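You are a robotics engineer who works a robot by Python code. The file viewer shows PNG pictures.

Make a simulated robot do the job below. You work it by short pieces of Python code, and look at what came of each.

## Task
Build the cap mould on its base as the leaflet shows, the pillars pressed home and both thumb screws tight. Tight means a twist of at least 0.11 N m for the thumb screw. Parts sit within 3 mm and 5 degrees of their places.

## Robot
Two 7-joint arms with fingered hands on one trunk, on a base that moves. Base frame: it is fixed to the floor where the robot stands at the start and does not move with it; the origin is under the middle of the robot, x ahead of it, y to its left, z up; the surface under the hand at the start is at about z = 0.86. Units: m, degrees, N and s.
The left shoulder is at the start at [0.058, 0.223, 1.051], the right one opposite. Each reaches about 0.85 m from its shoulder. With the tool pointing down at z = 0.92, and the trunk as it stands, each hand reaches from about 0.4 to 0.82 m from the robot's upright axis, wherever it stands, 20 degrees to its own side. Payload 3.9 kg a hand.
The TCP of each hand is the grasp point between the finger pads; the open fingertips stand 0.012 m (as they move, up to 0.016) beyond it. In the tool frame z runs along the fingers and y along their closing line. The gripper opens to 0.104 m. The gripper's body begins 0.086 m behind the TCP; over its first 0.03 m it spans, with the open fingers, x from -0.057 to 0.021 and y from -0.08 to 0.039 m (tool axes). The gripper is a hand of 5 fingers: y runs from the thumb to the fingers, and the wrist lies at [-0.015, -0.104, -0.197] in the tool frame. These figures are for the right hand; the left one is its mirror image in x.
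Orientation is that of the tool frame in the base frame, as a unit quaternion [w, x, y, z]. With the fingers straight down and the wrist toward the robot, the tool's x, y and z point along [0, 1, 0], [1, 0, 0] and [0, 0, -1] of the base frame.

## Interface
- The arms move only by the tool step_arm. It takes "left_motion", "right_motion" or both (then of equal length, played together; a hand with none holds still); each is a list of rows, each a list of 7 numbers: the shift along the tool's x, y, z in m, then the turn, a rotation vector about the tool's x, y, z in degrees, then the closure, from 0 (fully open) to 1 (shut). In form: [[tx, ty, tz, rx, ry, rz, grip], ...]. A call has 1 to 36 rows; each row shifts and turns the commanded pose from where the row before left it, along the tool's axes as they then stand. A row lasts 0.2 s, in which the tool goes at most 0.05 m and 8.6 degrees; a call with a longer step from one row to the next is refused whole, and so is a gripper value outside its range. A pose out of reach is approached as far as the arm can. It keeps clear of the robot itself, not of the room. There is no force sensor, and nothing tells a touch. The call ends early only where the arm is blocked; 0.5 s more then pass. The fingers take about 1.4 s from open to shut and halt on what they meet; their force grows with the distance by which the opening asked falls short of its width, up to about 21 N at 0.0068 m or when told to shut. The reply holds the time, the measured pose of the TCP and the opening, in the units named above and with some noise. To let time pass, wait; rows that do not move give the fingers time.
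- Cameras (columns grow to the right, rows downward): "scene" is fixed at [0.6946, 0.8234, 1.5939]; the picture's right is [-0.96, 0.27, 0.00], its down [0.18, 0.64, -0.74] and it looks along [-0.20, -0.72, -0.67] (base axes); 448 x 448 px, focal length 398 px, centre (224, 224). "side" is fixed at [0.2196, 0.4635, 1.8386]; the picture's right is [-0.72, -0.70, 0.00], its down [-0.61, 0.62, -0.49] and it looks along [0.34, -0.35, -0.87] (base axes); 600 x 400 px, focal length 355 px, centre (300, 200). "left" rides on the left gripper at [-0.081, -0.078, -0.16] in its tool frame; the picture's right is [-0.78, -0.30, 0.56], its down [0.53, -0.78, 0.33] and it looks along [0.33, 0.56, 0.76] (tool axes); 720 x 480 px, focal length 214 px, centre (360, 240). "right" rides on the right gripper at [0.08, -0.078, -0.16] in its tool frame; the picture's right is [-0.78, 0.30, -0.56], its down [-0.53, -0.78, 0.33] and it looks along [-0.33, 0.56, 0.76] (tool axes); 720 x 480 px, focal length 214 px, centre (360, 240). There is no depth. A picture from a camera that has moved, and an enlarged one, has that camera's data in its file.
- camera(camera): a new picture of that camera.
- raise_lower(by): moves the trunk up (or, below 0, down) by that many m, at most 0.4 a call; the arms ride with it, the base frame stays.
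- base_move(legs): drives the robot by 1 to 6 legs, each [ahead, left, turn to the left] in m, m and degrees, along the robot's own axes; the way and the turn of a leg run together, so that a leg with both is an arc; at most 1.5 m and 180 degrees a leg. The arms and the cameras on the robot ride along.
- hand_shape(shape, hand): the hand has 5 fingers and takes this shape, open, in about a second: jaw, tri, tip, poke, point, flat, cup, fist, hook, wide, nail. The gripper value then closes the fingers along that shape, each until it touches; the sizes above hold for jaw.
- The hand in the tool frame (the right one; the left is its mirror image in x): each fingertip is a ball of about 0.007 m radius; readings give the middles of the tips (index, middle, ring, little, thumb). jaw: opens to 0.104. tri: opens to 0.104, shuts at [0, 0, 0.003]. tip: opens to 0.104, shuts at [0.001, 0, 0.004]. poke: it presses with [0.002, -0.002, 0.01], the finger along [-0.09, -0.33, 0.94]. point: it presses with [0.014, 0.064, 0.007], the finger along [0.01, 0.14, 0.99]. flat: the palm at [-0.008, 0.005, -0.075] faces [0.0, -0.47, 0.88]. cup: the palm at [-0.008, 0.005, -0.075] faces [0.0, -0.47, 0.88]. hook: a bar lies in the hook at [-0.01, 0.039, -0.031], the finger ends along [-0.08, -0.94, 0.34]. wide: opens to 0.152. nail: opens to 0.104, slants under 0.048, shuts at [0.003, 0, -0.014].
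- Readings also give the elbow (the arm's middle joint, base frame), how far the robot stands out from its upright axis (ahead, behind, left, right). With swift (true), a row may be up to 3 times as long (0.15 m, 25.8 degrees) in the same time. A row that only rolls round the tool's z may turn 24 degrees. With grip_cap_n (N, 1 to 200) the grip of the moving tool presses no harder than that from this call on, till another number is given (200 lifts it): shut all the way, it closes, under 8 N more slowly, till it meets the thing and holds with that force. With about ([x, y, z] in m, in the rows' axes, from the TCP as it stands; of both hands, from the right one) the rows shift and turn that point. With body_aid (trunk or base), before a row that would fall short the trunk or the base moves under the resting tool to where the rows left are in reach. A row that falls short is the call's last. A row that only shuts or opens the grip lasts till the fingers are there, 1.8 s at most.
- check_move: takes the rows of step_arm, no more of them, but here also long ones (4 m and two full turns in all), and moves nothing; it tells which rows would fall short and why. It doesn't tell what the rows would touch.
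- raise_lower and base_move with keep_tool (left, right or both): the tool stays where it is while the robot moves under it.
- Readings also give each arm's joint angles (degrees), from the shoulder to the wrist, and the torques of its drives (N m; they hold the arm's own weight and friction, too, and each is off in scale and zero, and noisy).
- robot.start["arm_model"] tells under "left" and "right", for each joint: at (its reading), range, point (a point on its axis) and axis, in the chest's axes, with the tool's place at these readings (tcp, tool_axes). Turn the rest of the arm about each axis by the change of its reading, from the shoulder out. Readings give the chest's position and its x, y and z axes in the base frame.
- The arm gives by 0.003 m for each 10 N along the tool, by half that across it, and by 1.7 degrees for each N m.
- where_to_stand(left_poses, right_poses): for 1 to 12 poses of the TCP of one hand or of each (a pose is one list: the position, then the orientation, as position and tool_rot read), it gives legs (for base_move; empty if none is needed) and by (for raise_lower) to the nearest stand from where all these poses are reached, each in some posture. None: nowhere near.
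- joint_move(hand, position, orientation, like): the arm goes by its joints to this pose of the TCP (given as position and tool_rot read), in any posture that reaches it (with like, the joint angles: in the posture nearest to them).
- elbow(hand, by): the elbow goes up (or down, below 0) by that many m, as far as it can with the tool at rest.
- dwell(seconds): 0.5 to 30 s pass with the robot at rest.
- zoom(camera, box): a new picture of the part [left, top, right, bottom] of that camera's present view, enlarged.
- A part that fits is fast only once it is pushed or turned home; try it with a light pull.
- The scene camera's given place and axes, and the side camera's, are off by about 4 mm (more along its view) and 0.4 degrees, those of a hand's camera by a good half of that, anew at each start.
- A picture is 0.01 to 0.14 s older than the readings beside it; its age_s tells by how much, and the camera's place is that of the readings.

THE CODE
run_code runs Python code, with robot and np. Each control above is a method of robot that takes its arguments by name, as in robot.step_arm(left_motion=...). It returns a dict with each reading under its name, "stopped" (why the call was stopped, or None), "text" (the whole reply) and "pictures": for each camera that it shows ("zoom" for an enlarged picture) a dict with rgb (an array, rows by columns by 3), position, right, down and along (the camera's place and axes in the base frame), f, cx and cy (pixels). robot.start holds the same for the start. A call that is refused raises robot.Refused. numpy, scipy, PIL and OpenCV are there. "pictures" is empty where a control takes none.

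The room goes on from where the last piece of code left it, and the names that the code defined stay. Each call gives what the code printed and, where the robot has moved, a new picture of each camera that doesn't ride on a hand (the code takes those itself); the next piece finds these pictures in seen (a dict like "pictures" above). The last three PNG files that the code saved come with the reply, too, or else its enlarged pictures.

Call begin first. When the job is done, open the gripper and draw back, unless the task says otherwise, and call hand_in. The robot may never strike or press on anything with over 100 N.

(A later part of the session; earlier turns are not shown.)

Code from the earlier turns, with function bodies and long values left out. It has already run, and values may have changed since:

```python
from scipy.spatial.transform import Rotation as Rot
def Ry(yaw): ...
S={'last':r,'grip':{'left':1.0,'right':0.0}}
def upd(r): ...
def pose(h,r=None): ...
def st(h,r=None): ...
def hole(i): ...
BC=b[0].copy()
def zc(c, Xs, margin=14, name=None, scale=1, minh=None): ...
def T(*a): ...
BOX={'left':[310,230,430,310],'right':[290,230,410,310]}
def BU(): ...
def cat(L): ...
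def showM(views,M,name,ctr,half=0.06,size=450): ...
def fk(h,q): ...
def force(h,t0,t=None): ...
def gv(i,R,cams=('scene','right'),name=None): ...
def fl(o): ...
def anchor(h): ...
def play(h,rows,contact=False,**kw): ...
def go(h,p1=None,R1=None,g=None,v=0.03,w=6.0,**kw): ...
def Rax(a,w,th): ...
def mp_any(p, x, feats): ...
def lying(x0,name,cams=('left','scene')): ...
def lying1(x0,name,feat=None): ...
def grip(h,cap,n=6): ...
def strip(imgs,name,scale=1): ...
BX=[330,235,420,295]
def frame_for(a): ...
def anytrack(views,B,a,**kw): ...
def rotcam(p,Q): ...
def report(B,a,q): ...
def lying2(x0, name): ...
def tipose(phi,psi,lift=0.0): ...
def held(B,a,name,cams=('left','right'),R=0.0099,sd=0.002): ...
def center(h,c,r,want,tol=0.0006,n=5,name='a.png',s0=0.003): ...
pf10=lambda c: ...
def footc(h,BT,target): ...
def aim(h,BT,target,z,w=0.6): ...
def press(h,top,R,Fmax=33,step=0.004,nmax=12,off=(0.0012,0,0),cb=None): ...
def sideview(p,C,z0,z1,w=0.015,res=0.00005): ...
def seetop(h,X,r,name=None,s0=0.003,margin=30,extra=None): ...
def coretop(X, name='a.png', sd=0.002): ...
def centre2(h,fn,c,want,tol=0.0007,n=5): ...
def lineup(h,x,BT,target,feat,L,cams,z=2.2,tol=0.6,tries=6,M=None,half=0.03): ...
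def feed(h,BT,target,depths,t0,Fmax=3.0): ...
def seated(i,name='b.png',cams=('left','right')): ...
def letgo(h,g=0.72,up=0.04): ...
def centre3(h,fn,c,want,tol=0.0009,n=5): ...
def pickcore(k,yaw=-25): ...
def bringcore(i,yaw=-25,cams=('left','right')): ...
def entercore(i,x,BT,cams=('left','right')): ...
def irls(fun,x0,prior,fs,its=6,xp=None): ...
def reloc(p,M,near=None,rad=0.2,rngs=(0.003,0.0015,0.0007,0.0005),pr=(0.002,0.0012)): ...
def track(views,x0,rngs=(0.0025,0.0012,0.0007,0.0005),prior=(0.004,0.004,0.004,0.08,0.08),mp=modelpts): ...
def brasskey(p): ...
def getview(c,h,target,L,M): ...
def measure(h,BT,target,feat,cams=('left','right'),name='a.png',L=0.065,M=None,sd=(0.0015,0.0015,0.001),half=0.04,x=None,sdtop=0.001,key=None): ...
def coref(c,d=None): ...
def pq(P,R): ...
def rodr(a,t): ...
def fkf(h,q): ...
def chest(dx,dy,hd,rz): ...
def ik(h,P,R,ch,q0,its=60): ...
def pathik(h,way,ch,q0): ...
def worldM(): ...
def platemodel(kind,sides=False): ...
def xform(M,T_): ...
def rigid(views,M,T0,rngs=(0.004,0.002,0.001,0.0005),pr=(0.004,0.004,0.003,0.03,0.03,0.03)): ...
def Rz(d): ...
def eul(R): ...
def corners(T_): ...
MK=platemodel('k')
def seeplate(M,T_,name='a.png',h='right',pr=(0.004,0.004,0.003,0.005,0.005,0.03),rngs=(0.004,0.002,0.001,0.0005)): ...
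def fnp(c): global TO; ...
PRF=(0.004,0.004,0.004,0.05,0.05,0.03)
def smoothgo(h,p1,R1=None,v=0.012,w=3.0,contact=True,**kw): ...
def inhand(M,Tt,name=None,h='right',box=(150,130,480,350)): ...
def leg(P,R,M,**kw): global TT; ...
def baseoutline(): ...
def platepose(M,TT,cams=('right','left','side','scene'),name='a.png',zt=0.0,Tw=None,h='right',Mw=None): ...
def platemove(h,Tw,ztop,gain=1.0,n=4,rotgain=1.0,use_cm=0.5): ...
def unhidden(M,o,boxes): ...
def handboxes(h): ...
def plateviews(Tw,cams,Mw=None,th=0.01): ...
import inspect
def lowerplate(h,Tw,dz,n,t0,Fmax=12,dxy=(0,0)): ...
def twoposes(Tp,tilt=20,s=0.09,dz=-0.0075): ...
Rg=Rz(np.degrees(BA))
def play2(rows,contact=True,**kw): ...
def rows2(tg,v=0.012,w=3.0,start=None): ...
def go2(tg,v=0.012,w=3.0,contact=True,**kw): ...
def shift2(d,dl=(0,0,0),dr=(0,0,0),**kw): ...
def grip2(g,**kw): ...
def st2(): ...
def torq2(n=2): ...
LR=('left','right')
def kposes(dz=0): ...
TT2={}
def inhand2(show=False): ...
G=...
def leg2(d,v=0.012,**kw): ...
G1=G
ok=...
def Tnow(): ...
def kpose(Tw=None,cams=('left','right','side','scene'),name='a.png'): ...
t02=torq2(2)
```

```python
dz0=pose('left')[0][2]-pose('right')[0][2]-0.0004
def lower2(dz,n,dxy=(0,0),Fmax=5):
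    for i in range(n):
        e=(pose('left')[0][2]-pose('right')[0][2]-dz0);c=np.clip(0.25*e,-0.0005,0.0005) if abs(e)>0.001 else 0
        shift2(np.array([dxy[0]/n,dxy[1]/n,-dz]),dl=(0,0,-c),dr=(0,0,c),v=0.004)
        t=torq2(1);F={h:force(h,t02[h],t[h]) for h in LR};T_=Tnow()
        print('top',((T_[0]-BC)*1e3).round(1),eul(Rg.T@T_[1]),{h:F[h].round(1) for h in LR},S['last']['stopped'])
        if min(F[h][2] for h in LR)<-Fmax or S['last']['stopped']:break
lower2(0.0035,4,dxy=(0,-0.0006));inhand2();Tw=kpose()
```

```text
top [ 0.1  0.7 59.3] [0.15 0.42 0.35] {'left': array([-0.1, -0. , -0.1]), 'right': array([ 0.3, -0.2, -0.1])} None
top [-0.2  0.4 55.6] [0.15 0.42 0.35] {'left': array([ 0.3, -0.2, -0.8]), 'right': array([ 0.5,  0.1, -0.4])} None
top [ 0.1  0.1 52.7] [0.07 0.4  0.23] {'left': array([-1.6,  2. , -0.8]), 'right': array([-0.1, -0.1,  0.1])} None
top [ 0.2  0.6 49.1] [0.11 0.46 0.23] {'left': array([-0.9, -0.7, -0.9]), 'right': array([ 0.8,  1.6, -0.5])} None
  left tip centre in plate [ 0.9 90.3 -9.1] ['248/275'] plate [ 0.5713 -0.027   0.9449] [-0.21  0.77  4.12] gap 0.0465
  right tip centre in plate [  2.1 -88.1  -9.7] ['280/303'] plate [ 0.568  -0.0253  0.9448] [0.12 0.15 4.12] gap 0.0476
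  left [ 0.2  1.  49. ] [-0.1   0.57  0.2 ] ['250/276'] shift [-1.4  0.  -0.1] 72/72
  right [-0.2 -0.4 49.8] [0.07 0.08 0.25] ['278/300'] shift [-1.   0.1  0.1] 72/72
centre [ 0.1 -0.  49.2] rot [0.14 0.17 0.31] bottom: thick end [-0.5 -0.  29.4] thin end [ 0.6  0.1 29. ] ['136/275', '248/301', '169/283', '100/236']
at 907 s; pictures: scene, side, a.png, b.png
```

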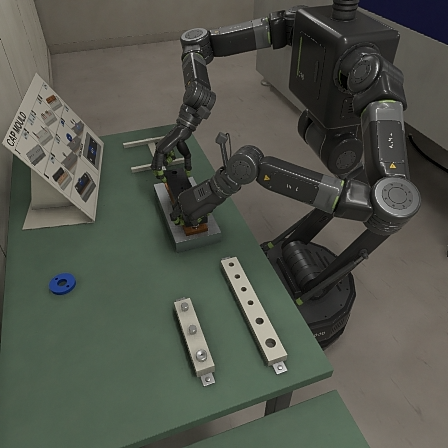

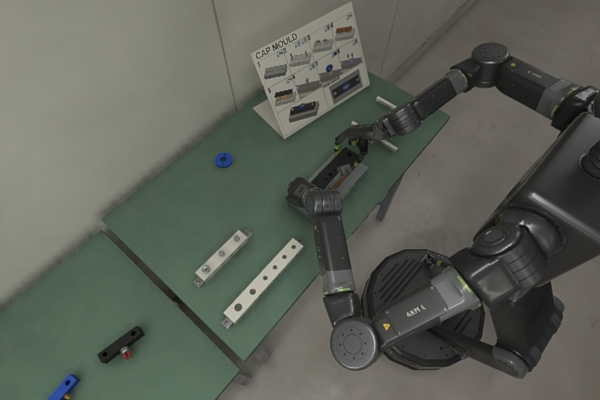

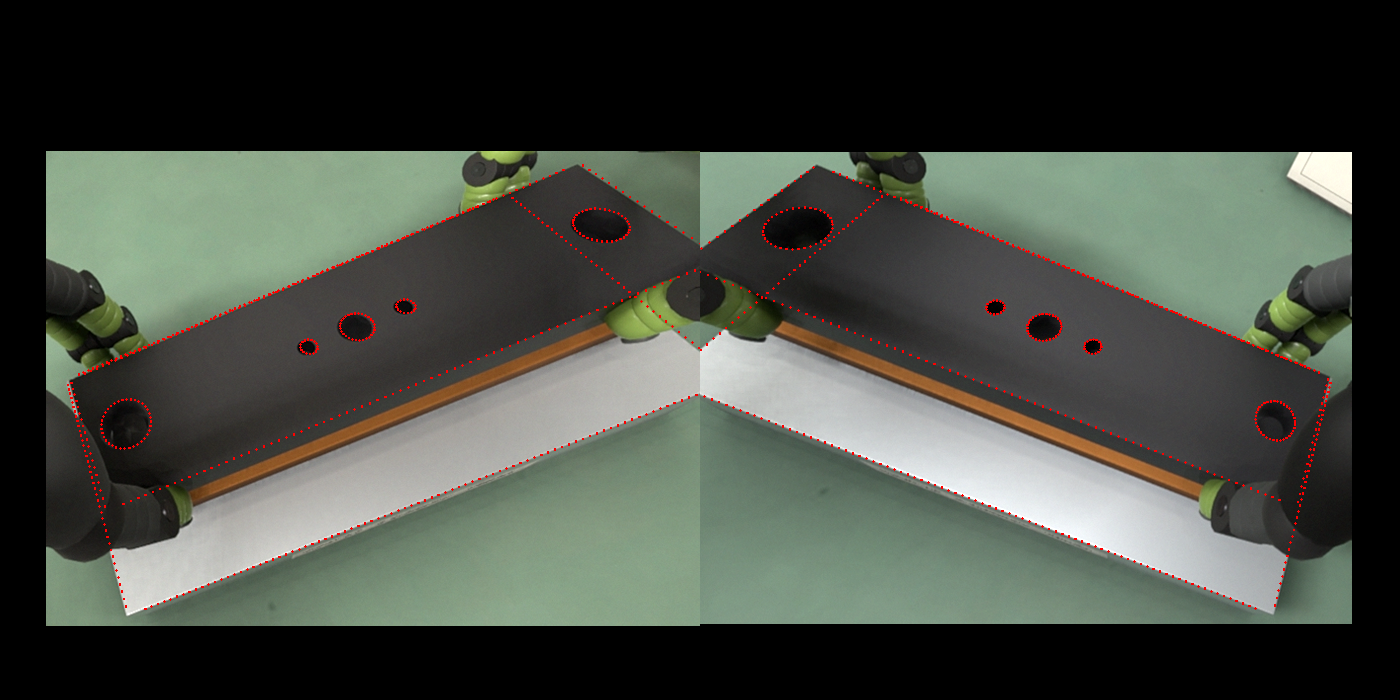

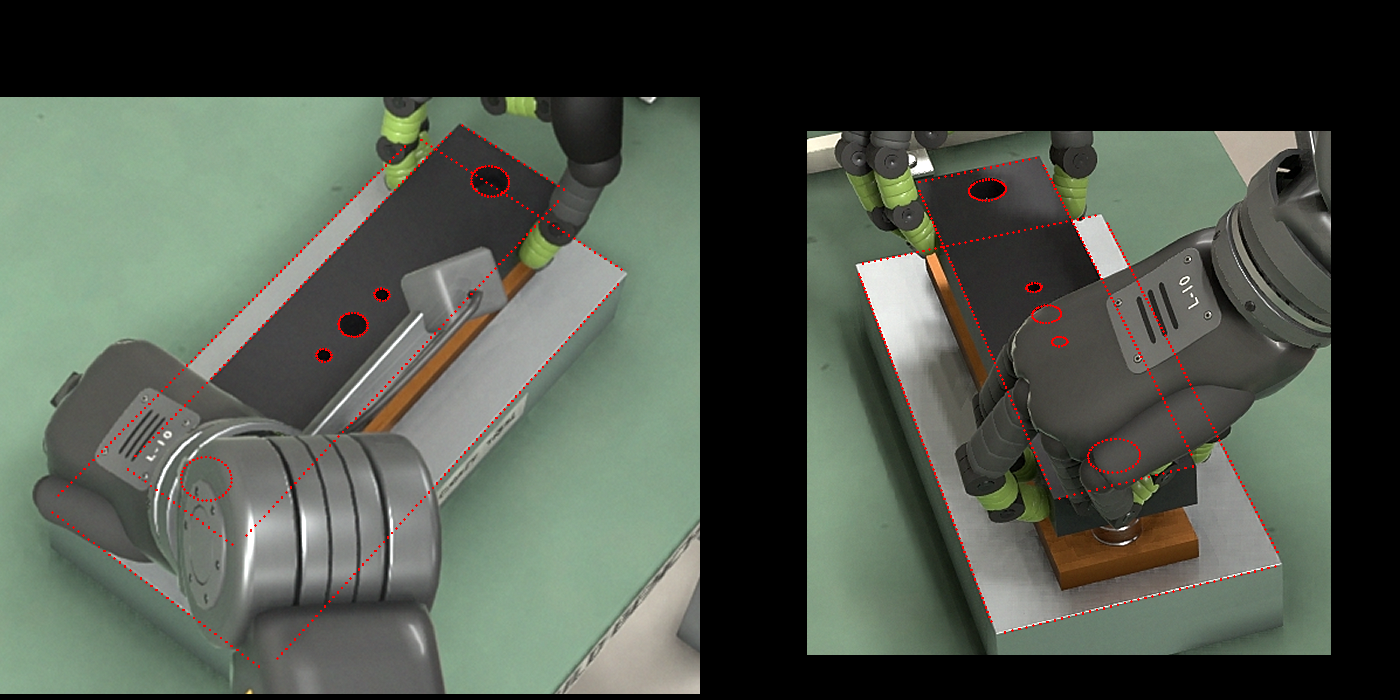

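```python
lower2(0.003,8,Fmax=6);inhand2();Tw=kpose();st2()
```

```text
top [ 0.9  0.1 46.2] [-0.13  0.39  0.18] {'left': array([-2.4,  0. , -1.3]), 'right': array([-0.3,  1.2, -0. ])} None
top [-0.3 -0.1 42.8] [-0.05  0.37  0.25] {'left': array([-2.9,  1.3, -0.6]), 'right': array([-0.5,  0.3,  0.2])} None
top [-0.1 -0.4 39.7] [-0.05  0.3   0.17] {'left': array([-2.5,  0.5, -0.6]), 'right': array([-1.2,  0.5,  0.1])} None
top [ 0.7  0.4 36.6] [-0.05  0.3   0.17] {'left': array([-2.7,  0.1, -0.8]), 'right': array([-0.9,  1.3,  0. ])} None
top [ 0.7 -0.2 32.5] [-0.01  0.36  0.24] {'left': array([-1. , -1.7,  0.3]), 'right': array([-1.1,  1.6,  0.1])} None
top [ 0.9  0.  30.5] [0.04 0.37 0.29] {'left': array([-0.5, -1.3,  0. ]), 'right': array([-0.3,  0.9, -0.1])} None
top [ 1.3 -0.2 30. ] [0.03 0.3  0.17] {'left': array([-1. , -1.4, -2.4]), 'right': array([-0.9,  1.9, -4.4])} None
top [ 1.5 -0.2 29.8] [0.04 0.31 0.22] {'left': array([ 1.3, -2.4, -7.3]), 'right': array([-1. ,  2.4, -8.1])} None
  left tip centre in plate [ 1.1 90.1 -9.2] ['219/260'] plate [ 0.5727 -0.0266  0.9248] [0.05 0.8  4.18] gap 0.0468
  right tip centre in plate [  2.2 -88.1  -9.6] ['239/279'] plate [ 0.5687 -0.027   0.926 ] [0.25 0.22 4.05] gap 0.0467
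  left [-0.4  1.8 31.5] [-0.09  0.58  0.1 ] ['226/262'] shift [-1.   1.8  1.3] 122/123
  right [-0.3 -0.9 30.7] [0.14 0.04 0.15] ['234/281'] shift [ 0.5 -0.2  1.1] 124/124
centre [ 0.  -0.2 30. ] rot [0.11 0.   0.14] bottom: thick end [-0.2 -0.2 10.2] thin end [ 0.2 -0.2  9.8] ['43/233', '169/278', '105/266', '119/232']
left [0.567  0.0645 0.919 ] lag [2.3 0.3 4. ] [-0.3  0.1  0.1] gap 0.0468 q [31, 61, -36, 112, 53, -57, 50]
right [ 0.5772 -0.1159  0.9194] lag [1.1 1.9 5.7] [-0.   0.1 -0.1] gap 0.0467 q [78, 17, -95, 97, 40, -60, 97]
chest [0.064, -0.1982, 1.2135] t 919.2
at 919 s; pictures: scene, side, a.png, b.png
```

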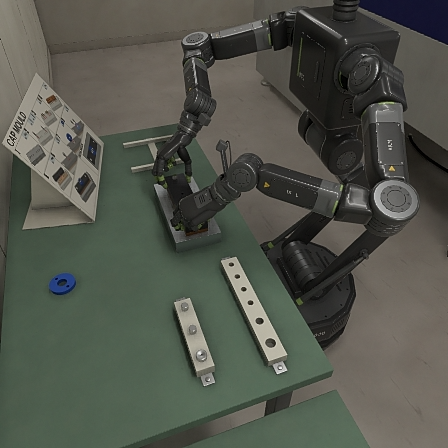

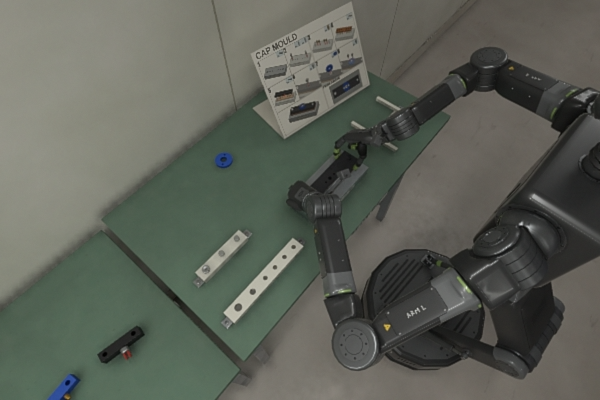

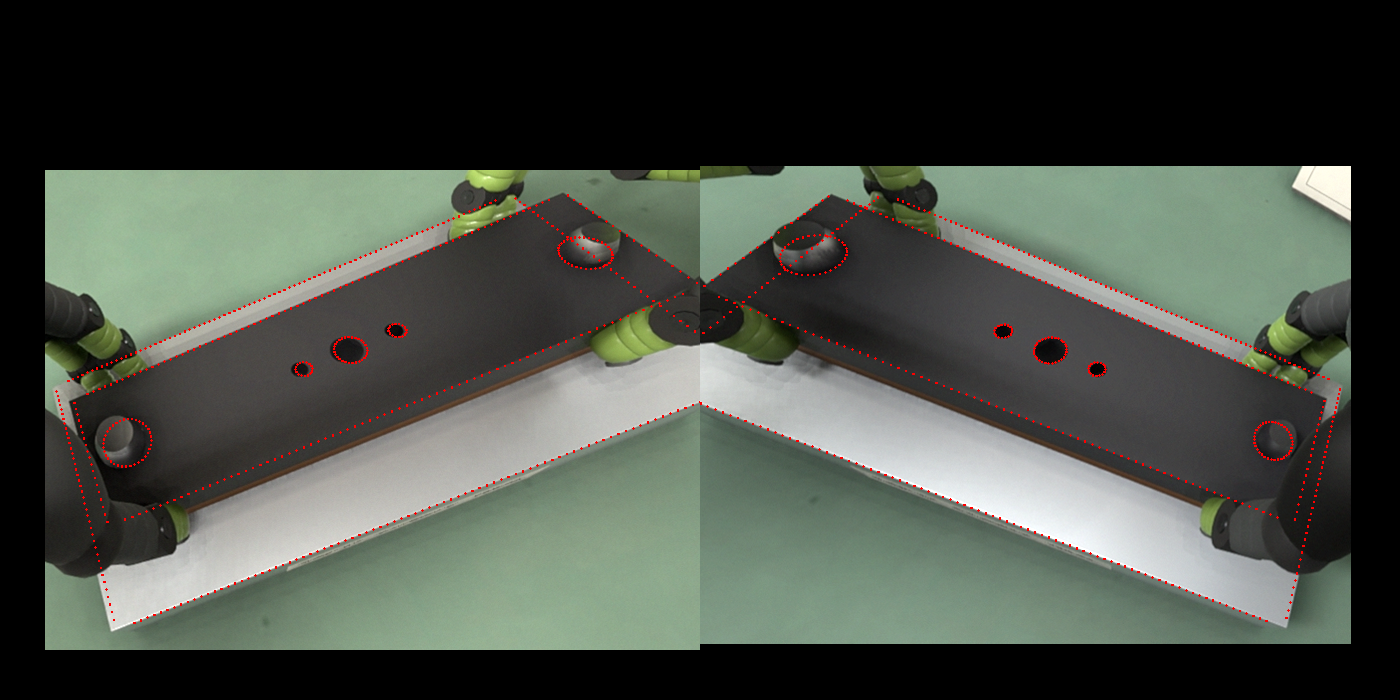

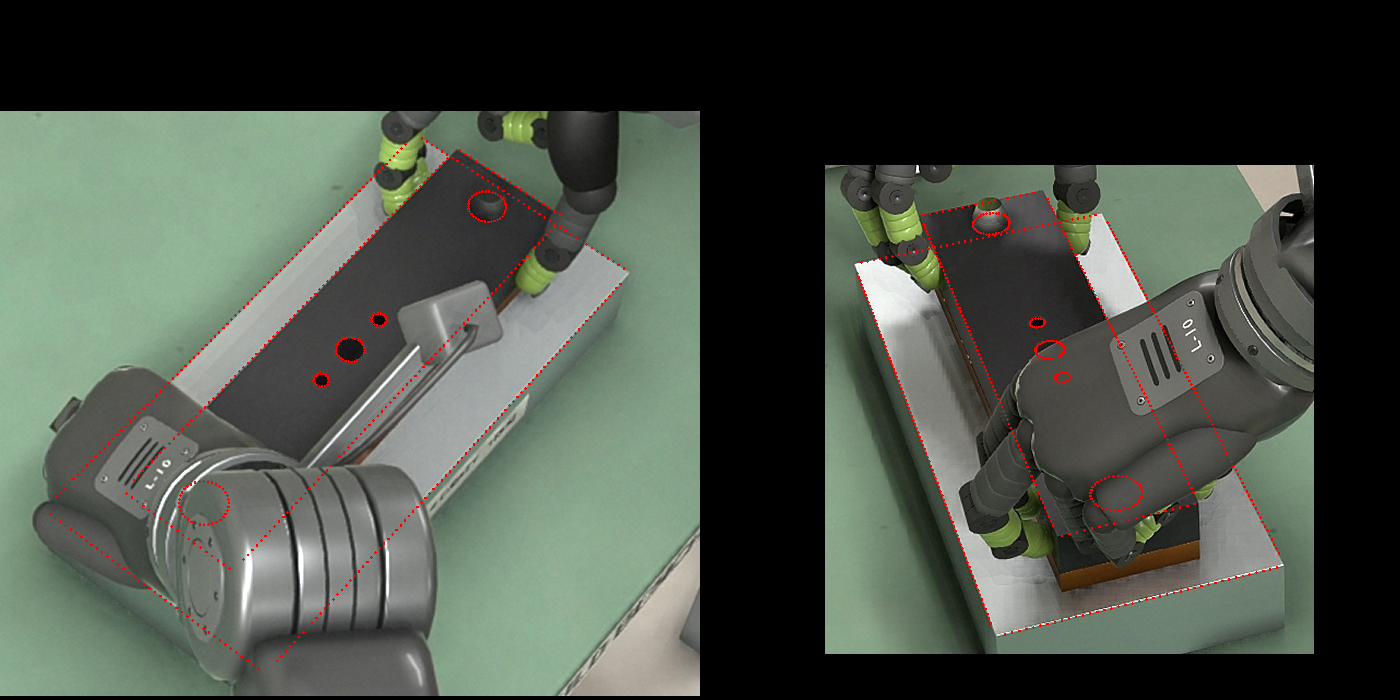

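```python
grip2(0.27,grip_cap_n=8);shift2(np.array([0,0,0.08]),v=0.015)
for h in LR:anchor(h)
go2({'left':(np.array([0.58,0.20,1.03]),Ry(4)),'right':(np.array([0.58,-0.30,1.03]),Ry(4))},0.03,5,contact=False);st2()
pts=[BC+[a,b,c] for a in(-0.07,0.07) for b in(-0.14,0.14) for c in (0,0.04)]
vs=[zc(c,pts,margin=3) for c in('side','scene')]
TKw,q=rigid(vs,MK,(BC+[0,0,0.03],Rg),pr=PRF);print((TKw[0]-BC)*1e3,eul(Rg.T@TKw[1]),q)
showM(vs,xform(MK,TKw),'a.png',BC+[0,0,0.02],0.15,700)
pts=[np.array([0.63+a,0.36+b,0.885]) for a in(-0.03,0.03) for b in(-0.09,0.09)]
p1=zc('scene',pts,margin=3,name='b.png',scale=2)
p2=zc('scene',[np.array([0.86+a,0.16+b,0.865]) for a in(-0.04,0.04) for b in(-0.04,0.04)],margin=3,name='c.png',scale=1.5)
```

```text
left [0.5798 0.2005 1.0312] lag [-0.2  0.4  0.9] [0.1 0.  0. ] gap 0.077 q [48, 69, -36, 105, 60, -75, 31]
right [ 0.5804 -0.2989  1.0315] lag [0.3 0.8 1.1] [-0.1  0.  -0.1] gap 0.0775 q [97, 38, -95, 112, 58, -75, 76]
chest [0.0636, -0.199, 1.2203] t 926.8
[-0.1383  0.1433 30.2292] [0.07 0.21 0.11] ['197/284', '99/186']
at 927 s; pictures: scene, side, a.png, b.png, c.png
```

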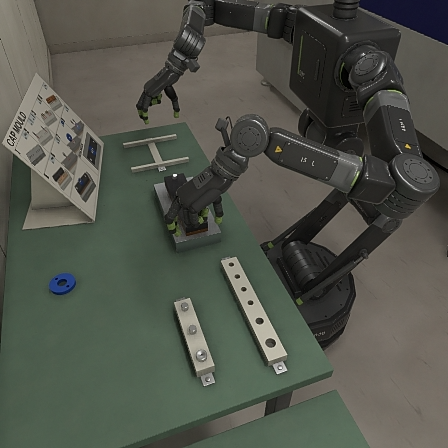

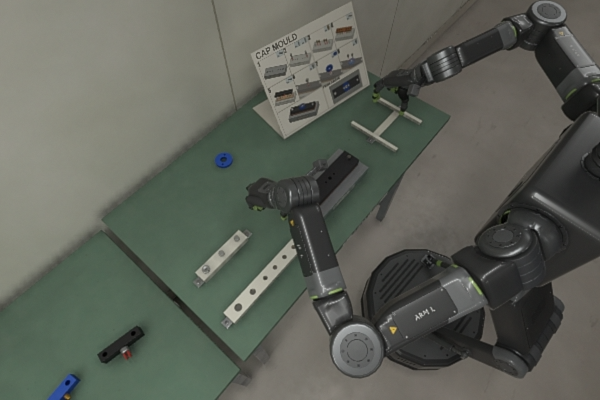

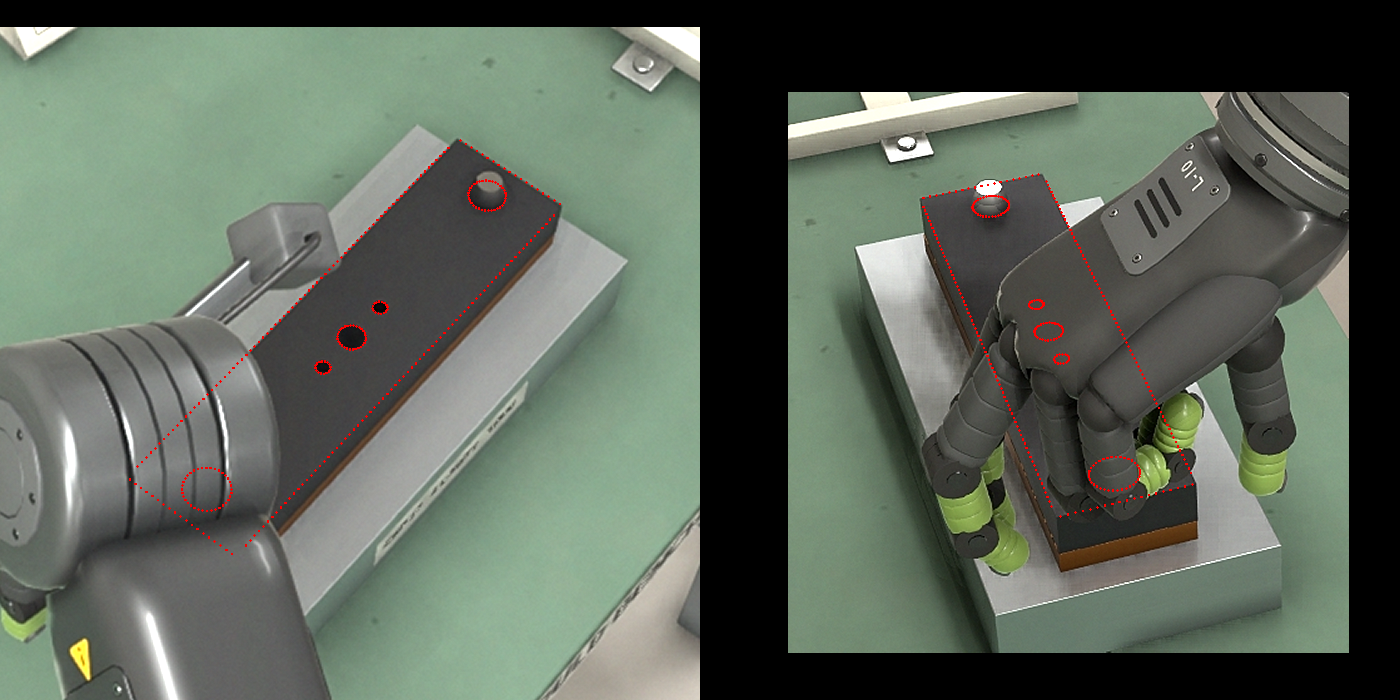

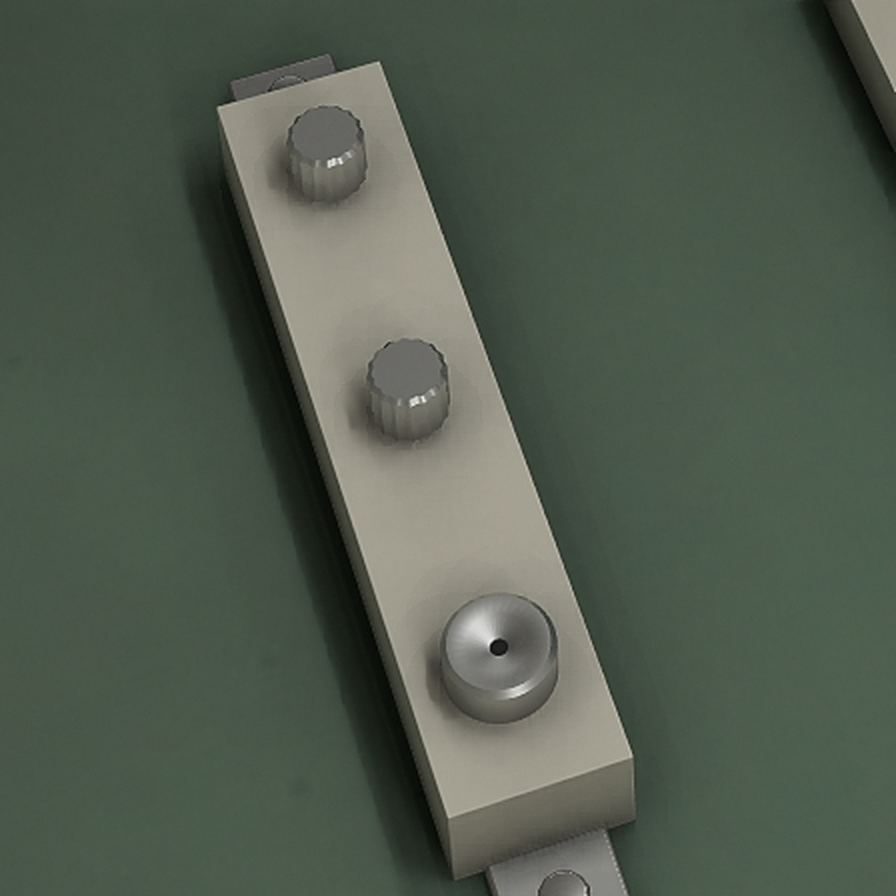

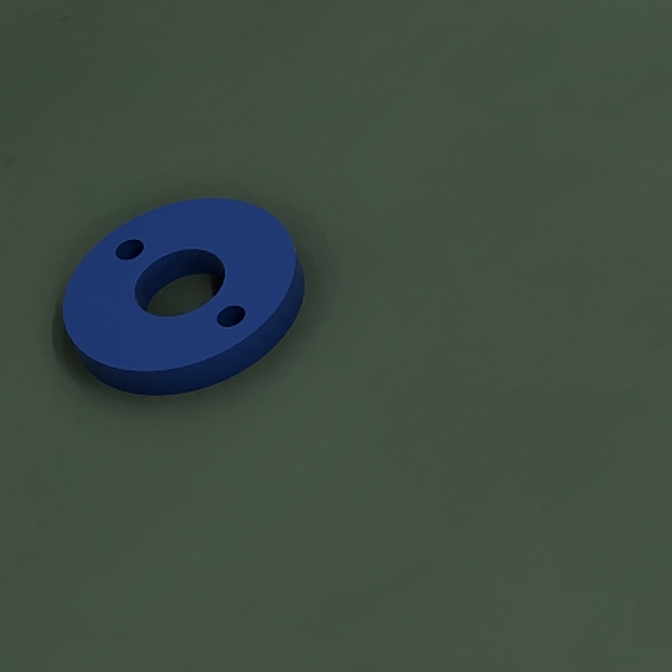

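```python
go2({'left':(np.array([0.55,0.10,1.05]),Ry(4)),'right':(np.array([0.52,-0.42,1.05]),Ry(4))},0.03,5,contact=False)
upd(robot.base_move(legs=[[0,0.24,0],[0.03,0,0]]));anchor('left');anchor('right');print(S['last']['robot x, y, heading']);st2()
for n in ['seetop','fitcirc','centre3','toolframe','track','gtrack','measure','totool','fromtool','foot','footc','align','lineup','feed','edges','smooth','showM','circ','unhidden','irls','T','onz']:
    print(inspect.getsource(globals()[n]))
```

```text
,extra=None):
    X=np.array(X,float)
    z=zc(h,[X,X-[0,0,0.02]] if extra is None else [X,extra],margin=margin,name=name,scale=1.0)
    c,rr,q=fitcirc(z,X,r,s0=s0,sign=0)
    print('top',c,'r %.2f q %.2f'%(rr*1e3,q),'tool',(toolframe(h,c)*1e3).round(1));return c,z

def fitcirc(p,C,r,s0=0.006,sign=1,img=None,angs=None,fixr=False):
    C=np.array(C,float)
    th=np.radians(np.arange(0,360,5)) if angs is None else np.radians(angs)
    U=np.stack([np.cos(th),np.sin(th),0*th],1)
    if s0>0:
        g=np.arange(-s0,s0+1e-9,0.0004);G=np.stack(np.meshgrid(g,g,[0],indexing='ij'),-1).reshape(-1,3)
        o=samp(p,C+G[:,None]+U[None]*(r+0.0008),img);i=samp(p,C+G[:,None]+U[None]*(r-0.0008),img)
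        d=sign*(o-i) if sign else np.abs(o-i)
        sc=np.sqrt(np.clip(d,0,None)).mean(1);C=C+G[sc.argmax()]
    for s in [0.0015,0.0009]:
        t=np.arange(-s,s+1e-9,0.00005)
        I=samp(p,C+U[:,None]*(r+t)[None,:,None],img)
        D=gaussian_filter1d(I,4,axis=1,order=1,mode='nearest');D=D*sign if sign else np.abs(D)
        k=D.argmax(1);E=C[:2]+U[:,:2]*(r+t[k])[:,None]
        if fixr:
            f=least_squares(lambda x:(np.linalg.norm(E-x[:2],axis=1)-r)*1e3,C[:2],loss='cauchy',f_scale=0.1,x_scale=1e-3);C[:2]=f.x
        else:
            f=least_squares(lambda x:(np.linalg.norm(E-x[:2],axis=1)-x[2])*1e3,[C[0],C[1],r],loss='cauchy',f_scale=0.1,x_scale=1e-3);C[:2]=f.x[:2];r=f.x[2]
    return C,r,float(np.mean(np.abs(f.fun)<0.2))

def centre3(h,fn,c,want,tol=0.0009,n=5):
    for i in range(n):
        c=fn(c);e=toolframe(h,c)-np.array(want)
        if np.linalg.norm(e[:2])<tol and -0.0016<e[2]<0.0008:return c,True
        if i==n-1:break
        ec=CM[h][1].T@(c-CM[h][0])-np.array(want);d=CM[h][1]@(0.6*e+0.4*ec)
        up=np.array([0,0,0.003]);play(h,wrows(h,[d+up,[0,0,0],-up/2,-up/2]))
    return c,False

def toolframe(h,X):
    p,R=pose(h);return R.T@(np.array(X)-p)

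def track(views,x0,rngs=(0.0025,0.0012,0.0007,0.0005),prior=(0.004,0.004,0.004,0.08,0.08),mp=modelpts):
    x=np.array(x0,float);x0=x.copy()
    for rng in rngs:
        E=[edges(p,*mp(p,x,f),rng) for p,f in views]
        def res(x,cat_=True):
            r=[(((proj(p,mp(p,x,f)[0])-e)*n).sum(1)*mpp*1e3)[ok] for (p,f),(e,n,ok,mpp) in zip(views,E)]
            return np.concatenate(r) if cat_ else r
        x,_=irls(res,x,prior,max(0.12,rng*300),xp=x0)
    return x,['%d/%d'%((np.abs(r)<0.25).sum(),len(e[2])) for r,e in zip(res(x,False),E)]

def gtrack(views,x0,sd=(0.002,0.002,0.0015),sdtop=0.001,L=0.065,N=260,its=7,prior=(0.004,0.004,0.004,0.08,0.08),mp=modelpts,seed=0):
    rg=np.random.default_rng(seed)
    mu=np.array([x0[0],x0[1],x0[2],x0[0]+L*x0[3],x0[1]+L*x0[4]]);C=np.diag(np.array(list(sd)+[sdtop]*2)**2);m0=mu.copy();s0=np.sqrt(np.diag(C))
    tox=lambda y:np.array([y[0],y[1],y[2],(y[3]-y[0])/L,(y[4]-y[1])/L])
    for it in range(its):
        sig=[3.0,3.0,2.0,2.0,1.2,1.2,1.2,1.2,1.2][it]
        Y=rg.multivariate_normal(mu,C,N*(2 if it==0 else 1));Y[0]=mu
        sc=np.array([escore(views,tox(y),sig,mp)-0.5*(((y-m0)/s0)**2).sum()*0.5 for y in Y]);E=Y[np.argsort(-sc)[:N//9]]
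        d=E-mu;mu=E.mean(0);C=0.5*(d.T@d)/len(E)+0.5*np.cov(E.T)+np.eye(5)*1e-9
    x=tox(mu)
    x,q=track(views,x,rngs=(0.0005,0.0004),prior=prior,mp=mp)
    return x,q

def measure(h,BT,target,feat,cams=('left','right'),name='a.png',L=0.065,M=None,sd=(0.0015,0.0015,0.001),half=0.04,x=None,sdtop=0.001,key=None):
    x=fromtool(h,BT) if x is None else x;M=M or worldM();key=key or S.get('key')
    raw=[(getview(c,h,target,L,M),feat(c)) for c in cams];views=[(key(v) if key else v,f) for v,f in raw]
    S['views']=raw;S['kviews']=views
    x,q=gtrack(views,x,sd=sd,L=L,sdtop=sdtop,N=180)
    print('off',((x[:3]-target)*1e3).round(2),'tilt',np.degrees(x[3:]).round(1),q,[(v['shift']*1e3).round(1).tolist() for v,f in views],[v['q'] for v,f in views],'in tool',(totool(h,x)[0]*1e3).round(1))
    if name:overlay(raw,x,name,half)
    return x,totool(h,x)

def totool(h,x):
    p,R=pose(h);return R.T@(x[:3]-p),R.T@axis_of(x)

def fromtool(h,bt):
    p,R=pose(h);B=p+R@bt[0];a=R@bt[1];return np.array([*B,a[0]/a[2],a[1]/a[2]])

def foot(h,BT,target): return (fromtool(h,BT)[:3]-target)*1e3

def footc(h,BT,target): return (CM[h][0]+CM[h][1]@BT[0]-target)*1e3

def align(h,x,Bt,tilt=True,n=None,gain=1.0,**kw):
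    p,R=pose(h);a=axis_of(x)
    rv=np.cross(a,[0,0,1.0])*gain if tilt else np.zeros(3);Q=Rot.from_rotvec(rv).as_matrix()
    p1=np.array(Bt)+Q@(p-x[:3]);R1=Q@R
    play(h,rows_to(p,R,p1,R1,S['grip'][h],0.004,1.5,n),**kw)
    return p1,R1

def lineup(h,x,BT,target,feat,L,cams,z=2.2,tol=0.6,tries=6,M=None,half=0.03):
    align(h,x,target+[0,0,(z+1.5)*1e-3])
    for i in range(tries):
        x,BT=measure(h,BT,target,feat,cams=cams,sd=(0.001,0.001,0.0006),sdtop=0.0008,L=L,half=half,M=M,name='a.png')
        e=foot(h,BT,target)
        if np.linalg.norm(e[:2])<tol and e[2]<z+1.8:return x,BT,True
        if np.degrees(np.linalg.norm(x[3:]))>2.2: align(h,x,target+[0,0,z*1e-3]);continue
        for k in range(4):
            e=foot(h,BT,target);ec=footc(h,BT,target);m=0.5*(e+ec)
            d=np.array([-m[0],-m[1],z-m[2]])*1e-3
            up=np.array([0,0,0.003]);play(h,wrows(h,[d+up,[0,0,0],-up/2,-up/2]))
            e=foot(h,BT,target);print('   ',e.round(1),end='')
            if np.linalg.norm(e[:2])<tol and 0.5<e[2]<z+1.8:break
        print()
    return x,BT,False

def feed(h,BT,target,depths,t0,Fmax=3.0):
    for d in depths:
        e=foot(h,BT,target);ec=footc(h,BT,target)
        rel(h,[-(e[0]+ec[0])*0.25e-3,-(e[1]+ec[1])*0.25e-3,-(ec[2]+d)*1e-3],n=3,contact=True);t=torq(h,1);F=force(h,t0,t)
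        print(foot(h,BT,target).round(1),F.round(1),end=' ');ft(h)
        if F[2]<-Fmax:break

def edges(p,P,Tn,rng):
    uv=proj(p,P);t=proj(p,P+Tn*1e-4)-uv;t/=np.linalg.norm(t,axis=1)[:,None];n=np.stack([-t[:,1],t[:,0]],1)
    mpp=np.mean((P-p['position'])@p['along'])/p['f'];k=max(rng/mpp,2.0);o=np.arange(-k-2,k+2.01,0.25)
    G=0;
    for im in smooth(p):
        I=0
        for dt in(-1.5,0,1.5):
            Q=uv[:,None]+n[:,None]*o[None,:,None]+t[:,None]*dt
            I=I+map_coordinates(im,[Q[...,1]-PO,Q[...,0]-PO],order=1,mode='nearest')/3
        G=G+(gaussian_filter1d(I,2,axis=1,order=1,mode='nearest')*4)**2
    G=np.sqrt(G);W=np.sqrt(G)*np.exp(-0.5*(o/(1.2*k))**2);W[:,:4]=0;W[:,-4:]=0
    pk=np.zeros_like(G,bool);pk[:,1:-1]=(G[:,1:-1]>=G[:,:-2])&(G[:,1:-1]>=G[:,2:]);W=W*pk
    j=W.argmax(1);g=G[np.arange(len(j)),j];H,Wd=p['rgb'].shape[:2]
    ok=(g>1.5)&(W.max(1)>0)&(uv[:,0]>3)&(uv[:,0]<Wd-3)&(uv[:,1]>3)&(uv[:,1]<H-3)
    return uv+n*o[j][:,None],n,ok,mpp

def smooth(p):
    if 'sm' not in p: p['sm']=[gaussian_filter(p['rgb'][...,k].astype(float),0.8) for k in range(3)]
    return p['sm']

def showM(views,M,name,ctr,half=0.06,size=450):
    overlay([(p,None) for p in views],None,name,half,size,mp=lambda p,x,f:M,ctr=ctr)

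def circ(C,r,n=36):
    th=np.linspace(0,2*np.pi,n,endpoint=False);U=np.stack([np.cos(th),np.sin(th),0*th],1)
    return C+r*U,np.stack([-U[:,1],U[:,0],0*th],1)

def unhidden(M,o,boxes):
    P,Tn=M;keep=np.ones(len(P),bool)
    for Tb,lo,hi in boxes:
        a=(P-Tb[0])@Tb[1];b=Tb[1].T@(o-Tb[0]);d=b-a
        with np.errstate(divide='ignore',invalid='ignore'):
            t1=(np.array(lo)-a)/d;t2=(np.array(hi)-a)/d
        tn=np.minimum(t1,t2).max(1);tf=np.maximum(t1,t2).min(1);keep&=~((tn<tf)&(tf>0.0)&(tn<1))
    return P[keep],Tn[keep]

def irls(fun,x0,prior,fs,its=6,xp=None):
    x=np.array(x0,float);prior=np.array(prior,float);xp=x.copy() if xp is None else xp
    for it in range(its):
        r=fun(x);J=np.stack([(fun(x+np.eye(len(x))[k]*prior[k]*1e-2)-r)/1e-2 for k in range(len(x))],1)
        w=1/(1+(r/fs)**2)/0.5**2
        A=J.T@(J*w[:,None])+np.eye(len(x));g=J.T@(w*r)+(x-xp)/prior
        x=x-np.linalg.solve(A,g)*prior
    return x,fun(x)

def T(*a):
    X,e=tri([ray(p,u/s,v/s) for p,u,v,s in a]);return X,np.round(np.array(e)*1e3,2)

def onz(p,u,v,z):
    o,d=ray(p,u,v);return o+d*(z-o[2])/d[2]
at 932 s; pictures: scene, side
```

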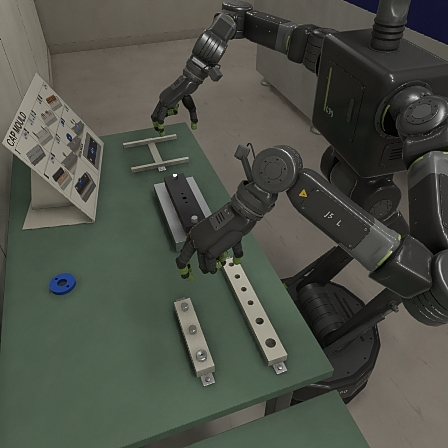

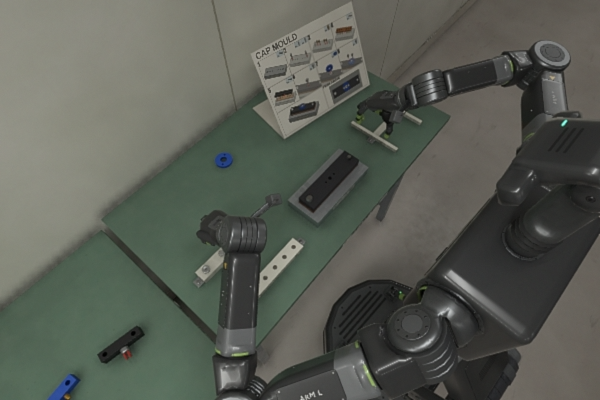

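```python
st2();print(S['last']['robot x, y, heading'])
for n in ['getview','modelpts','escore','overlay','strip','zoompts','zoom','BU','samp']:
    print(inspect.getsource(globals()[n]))
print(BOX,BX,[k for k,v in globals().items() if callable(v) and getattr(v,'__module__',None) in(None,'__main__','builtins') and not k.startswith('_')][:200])
```

```text
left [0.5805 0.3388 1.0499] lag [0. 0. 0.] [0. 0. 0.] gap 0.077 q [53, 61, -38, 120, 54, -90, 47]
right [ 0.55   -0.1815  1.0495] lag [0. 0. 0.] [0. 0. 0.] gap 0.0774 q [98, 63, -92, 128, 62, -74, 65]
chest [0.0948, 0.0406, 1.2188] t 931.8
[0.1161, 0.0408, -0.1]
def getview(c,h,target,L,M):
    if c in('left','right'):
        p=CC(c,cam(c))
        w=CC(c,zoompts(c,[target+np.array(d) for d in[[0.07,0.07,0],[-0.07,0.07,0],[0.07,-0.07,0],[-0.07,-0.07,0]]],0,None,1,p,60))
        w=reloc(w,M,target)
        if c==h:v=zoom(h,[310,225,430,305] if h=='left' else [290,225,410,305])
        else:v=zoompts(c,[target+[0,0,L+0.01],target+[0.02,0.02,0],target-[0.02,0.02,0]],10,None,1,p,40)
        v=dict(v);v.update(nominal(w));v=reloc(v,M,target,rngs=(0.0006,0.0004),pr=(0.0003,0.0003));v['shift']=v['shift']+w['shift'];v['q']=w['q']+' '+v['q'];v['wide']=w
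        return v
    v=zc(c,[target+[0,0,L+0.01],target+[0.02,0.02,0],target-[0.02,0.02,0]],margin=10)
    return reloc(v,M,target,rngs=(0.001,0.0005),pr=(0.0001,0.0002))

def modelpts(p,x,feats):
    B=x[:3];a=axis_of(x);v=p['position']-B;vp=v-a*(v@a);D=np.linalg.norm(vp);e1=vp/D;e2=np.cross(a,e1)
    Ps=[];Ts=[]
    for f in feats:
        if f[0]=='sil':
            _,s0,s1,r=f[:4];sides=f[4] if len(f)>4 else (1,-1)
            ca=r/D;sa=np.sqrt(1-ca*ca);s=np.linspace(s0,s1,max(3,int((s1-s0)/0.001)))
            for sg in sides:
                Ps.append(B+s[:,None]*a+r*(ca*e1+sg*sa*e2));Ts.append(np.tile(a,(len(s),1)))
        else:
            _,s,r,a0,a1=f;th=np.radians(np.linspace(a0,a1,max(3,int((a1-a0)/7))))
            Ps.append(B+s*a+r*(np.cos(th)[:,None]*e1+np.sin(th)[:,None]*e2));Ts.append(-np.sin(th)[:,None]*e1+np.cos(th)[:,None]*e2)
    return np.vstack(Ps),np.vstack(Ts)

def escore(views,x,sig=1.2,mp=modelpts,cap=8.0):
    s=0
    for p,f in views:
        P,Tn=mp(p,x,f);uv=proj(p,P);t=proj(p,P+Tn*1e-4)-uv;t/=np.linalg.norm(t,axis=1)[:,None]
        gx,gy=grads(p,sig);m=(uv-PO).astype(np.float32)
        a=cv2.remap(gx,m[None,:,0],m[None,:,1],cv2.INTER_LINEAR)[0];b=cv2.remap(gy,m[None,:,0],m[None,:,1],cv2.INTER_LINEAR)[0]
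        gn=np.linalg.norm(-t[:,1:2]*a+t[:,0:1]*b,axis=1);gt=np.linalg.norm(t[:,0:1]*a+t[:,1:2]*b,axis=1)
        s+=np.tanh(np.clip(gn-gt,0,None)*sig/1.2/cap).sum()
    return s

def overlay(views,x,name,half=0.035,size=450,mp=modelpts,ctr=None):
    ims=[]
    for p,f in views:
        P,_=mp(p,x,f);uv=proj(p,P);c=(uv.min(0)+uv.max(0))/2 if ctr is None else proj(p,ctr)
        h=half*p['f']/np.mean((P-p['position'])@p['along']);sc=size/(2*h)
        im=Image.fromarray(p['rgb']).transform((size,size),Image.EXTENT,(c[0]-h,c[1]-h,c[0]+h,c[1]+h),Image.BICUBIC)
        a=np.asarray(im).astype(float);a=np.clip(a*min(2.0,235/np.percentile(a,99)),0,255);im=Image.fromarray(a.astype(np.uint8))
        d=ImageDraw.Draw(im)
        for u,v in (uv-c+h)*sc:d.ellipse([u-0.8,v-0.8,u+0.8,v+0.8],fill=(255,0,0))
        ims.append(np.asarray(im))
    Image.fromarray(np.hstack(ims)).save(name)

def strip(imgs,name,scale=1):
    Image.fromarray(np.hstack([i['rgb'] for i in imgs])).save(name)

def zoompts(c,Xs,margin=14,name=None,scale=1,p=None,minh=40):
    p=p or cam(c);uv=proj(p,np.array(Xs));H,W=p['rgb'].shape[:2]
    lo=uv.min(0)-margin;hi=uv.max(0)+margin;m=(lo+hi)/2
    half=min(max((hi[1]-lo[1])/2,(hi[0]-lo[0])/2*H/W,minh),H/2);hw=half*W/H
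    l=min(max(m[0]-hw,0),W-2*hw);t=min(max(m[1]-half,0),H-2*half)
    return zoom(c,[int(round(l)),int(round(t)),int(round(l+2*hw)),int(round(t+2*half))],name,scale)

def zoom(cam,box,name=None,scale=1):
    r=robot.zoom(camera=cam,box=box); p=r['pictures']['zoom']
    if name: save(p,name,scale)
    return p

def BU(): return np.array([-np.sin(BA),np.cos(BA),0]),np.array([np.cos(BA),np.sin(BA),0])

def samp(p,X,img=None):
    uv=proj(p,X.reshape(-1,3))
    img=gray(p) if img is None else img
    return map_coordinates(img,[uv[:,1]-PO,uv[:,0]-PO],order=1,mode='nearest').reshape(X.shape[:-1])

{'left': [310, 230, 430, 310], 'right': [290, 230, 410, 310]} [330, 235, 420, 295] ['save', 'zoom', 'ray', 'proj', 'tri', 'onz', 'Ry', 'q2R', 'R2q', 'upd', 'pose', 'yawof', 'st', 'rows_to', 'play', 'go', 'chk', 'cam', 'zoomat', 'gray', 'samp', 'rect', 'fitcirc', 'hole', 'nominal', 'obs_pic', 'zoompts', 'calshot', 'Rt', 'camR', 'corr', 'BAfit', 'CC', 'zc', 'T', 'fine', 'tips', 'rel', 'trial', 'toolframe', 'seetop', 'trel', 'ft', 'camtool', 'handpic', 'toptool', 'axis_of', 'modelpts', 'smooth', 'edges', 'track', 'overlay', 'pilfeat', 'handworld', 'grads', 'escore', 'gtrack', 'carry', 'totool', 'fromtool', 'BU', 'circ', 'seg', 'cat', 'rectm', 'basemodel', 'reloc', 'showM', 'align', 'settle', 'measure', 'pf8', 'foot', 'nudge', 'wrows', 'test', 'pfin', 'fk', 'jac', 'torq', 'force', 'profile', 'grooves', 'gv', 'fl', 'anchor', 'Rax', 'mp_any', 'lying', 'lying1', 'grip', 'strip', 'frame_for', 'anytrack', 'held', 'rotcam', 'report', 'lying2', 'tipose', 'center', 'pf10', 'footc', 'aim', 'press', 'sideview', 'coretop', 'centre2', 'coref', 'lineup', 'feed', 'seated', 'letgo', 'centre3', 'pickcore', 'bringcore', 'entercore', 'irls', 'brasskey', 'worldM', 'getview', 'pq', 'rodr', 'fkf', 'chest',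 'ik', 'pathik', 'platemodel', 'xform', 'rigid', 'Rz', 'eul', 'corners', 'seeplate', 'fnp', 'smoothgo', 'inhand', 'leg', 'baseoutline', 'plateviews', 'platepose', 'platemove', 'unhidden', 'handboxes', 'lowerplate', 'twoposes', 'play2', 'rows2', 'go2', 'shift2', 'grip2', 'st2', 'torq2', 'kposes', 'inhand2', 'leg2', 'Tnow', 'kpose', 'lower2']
at 932 s; pictures: none, as the robot has not moved
```

```python
S['key']=None
go('left',[0.60,0.44,0.95],0,v=0.025);st('left')
pl=zc('left',[np.array([0.63+a,0.36+b,0.885]) for a in(-0.025,0.025) for b in(-0.085,0.085)],margin=3,name='a.png',scale=1.7)
pd=zc('side',[np.array([0.63+a,0.36+b,0.885]) for a in(-0.025,0.025) for b in(-0.085,0.085)],margin=3,name='b.png',scale=1.7)
```

```text
left p [0.6003 0.4408 0.9498] yaw 0.2 z [ 0.003  0.    -1.   ] gap 0.077 q [36.4, 71.2, -37.2, 104.8, 57.8, -60.6, 29.8] t 933.4
at 933 s; pictures: scene, side, a.png, b.png
```

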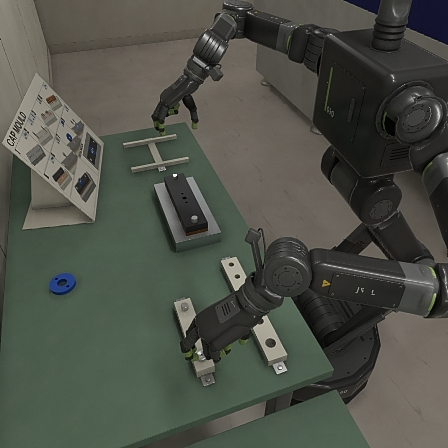

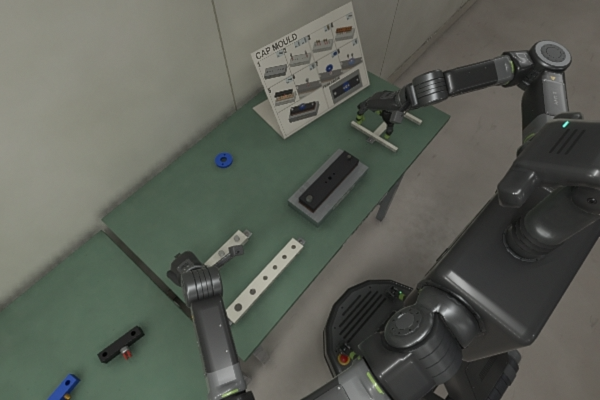

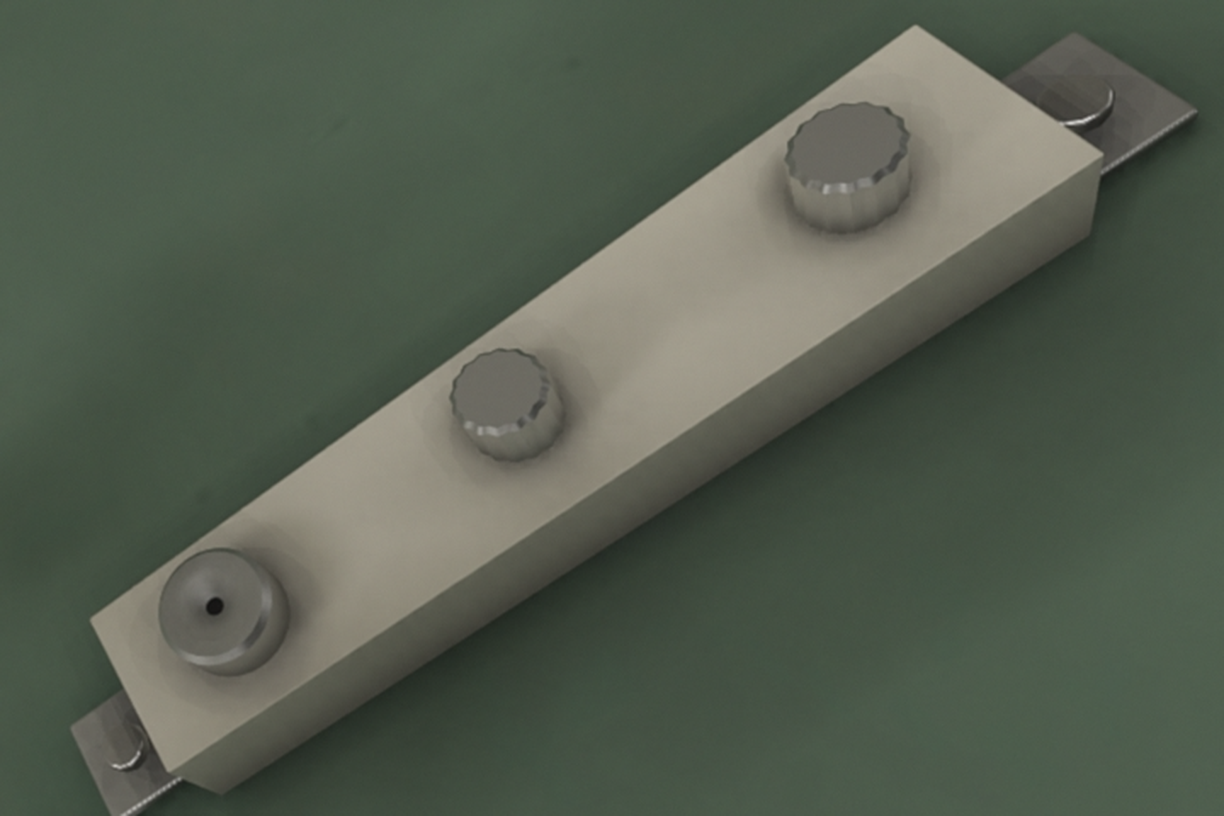

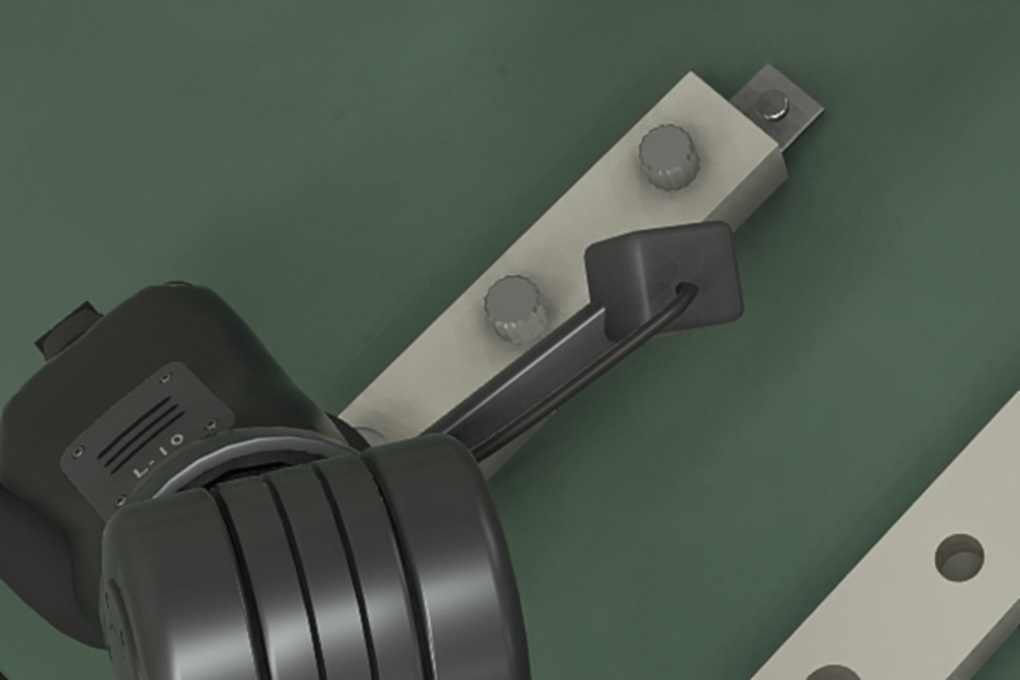

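```python
for nm,a,b in [('bush hole',(499,647),(214,606)),('s1',(326,133),(847,143)),('s2',(407,368),(501,388)),('c1',(217,106),(916,25)),('c2',(380,62),(1103,153)),('c3',(633,757),(170,771)),('c4',(449,817),(91,619))]:
    print(nm,T((p1,*a,2),(pl,*b,1.7)))
```

```text
bush hole (array([0.6286, 0.4178, 0.8908]), array([0.3, 0.3]))
s1 (array([0.6368, 0.2969, 0.8957]), array([0.01, 0.01]))
s2 (array([0.6327, 0.3569, 0.8956]), array([0.17, 0.17]))
c1 (array([0.6564, 0.2731, 0.8812]), array([0.27, 0.27]))
c2 (array([0.6206, 0.2708, 0.8811]), array([0.06, 0.06]))
c3 (array([0.609 , 0.4413, 0.8819]), array([0.24, 0.24]))
c4 (array([0.6445, 0.4437, 0.8821]), array([0.33, 0.33]))
at 933 s; pictures: none, as the robot has not moved
```

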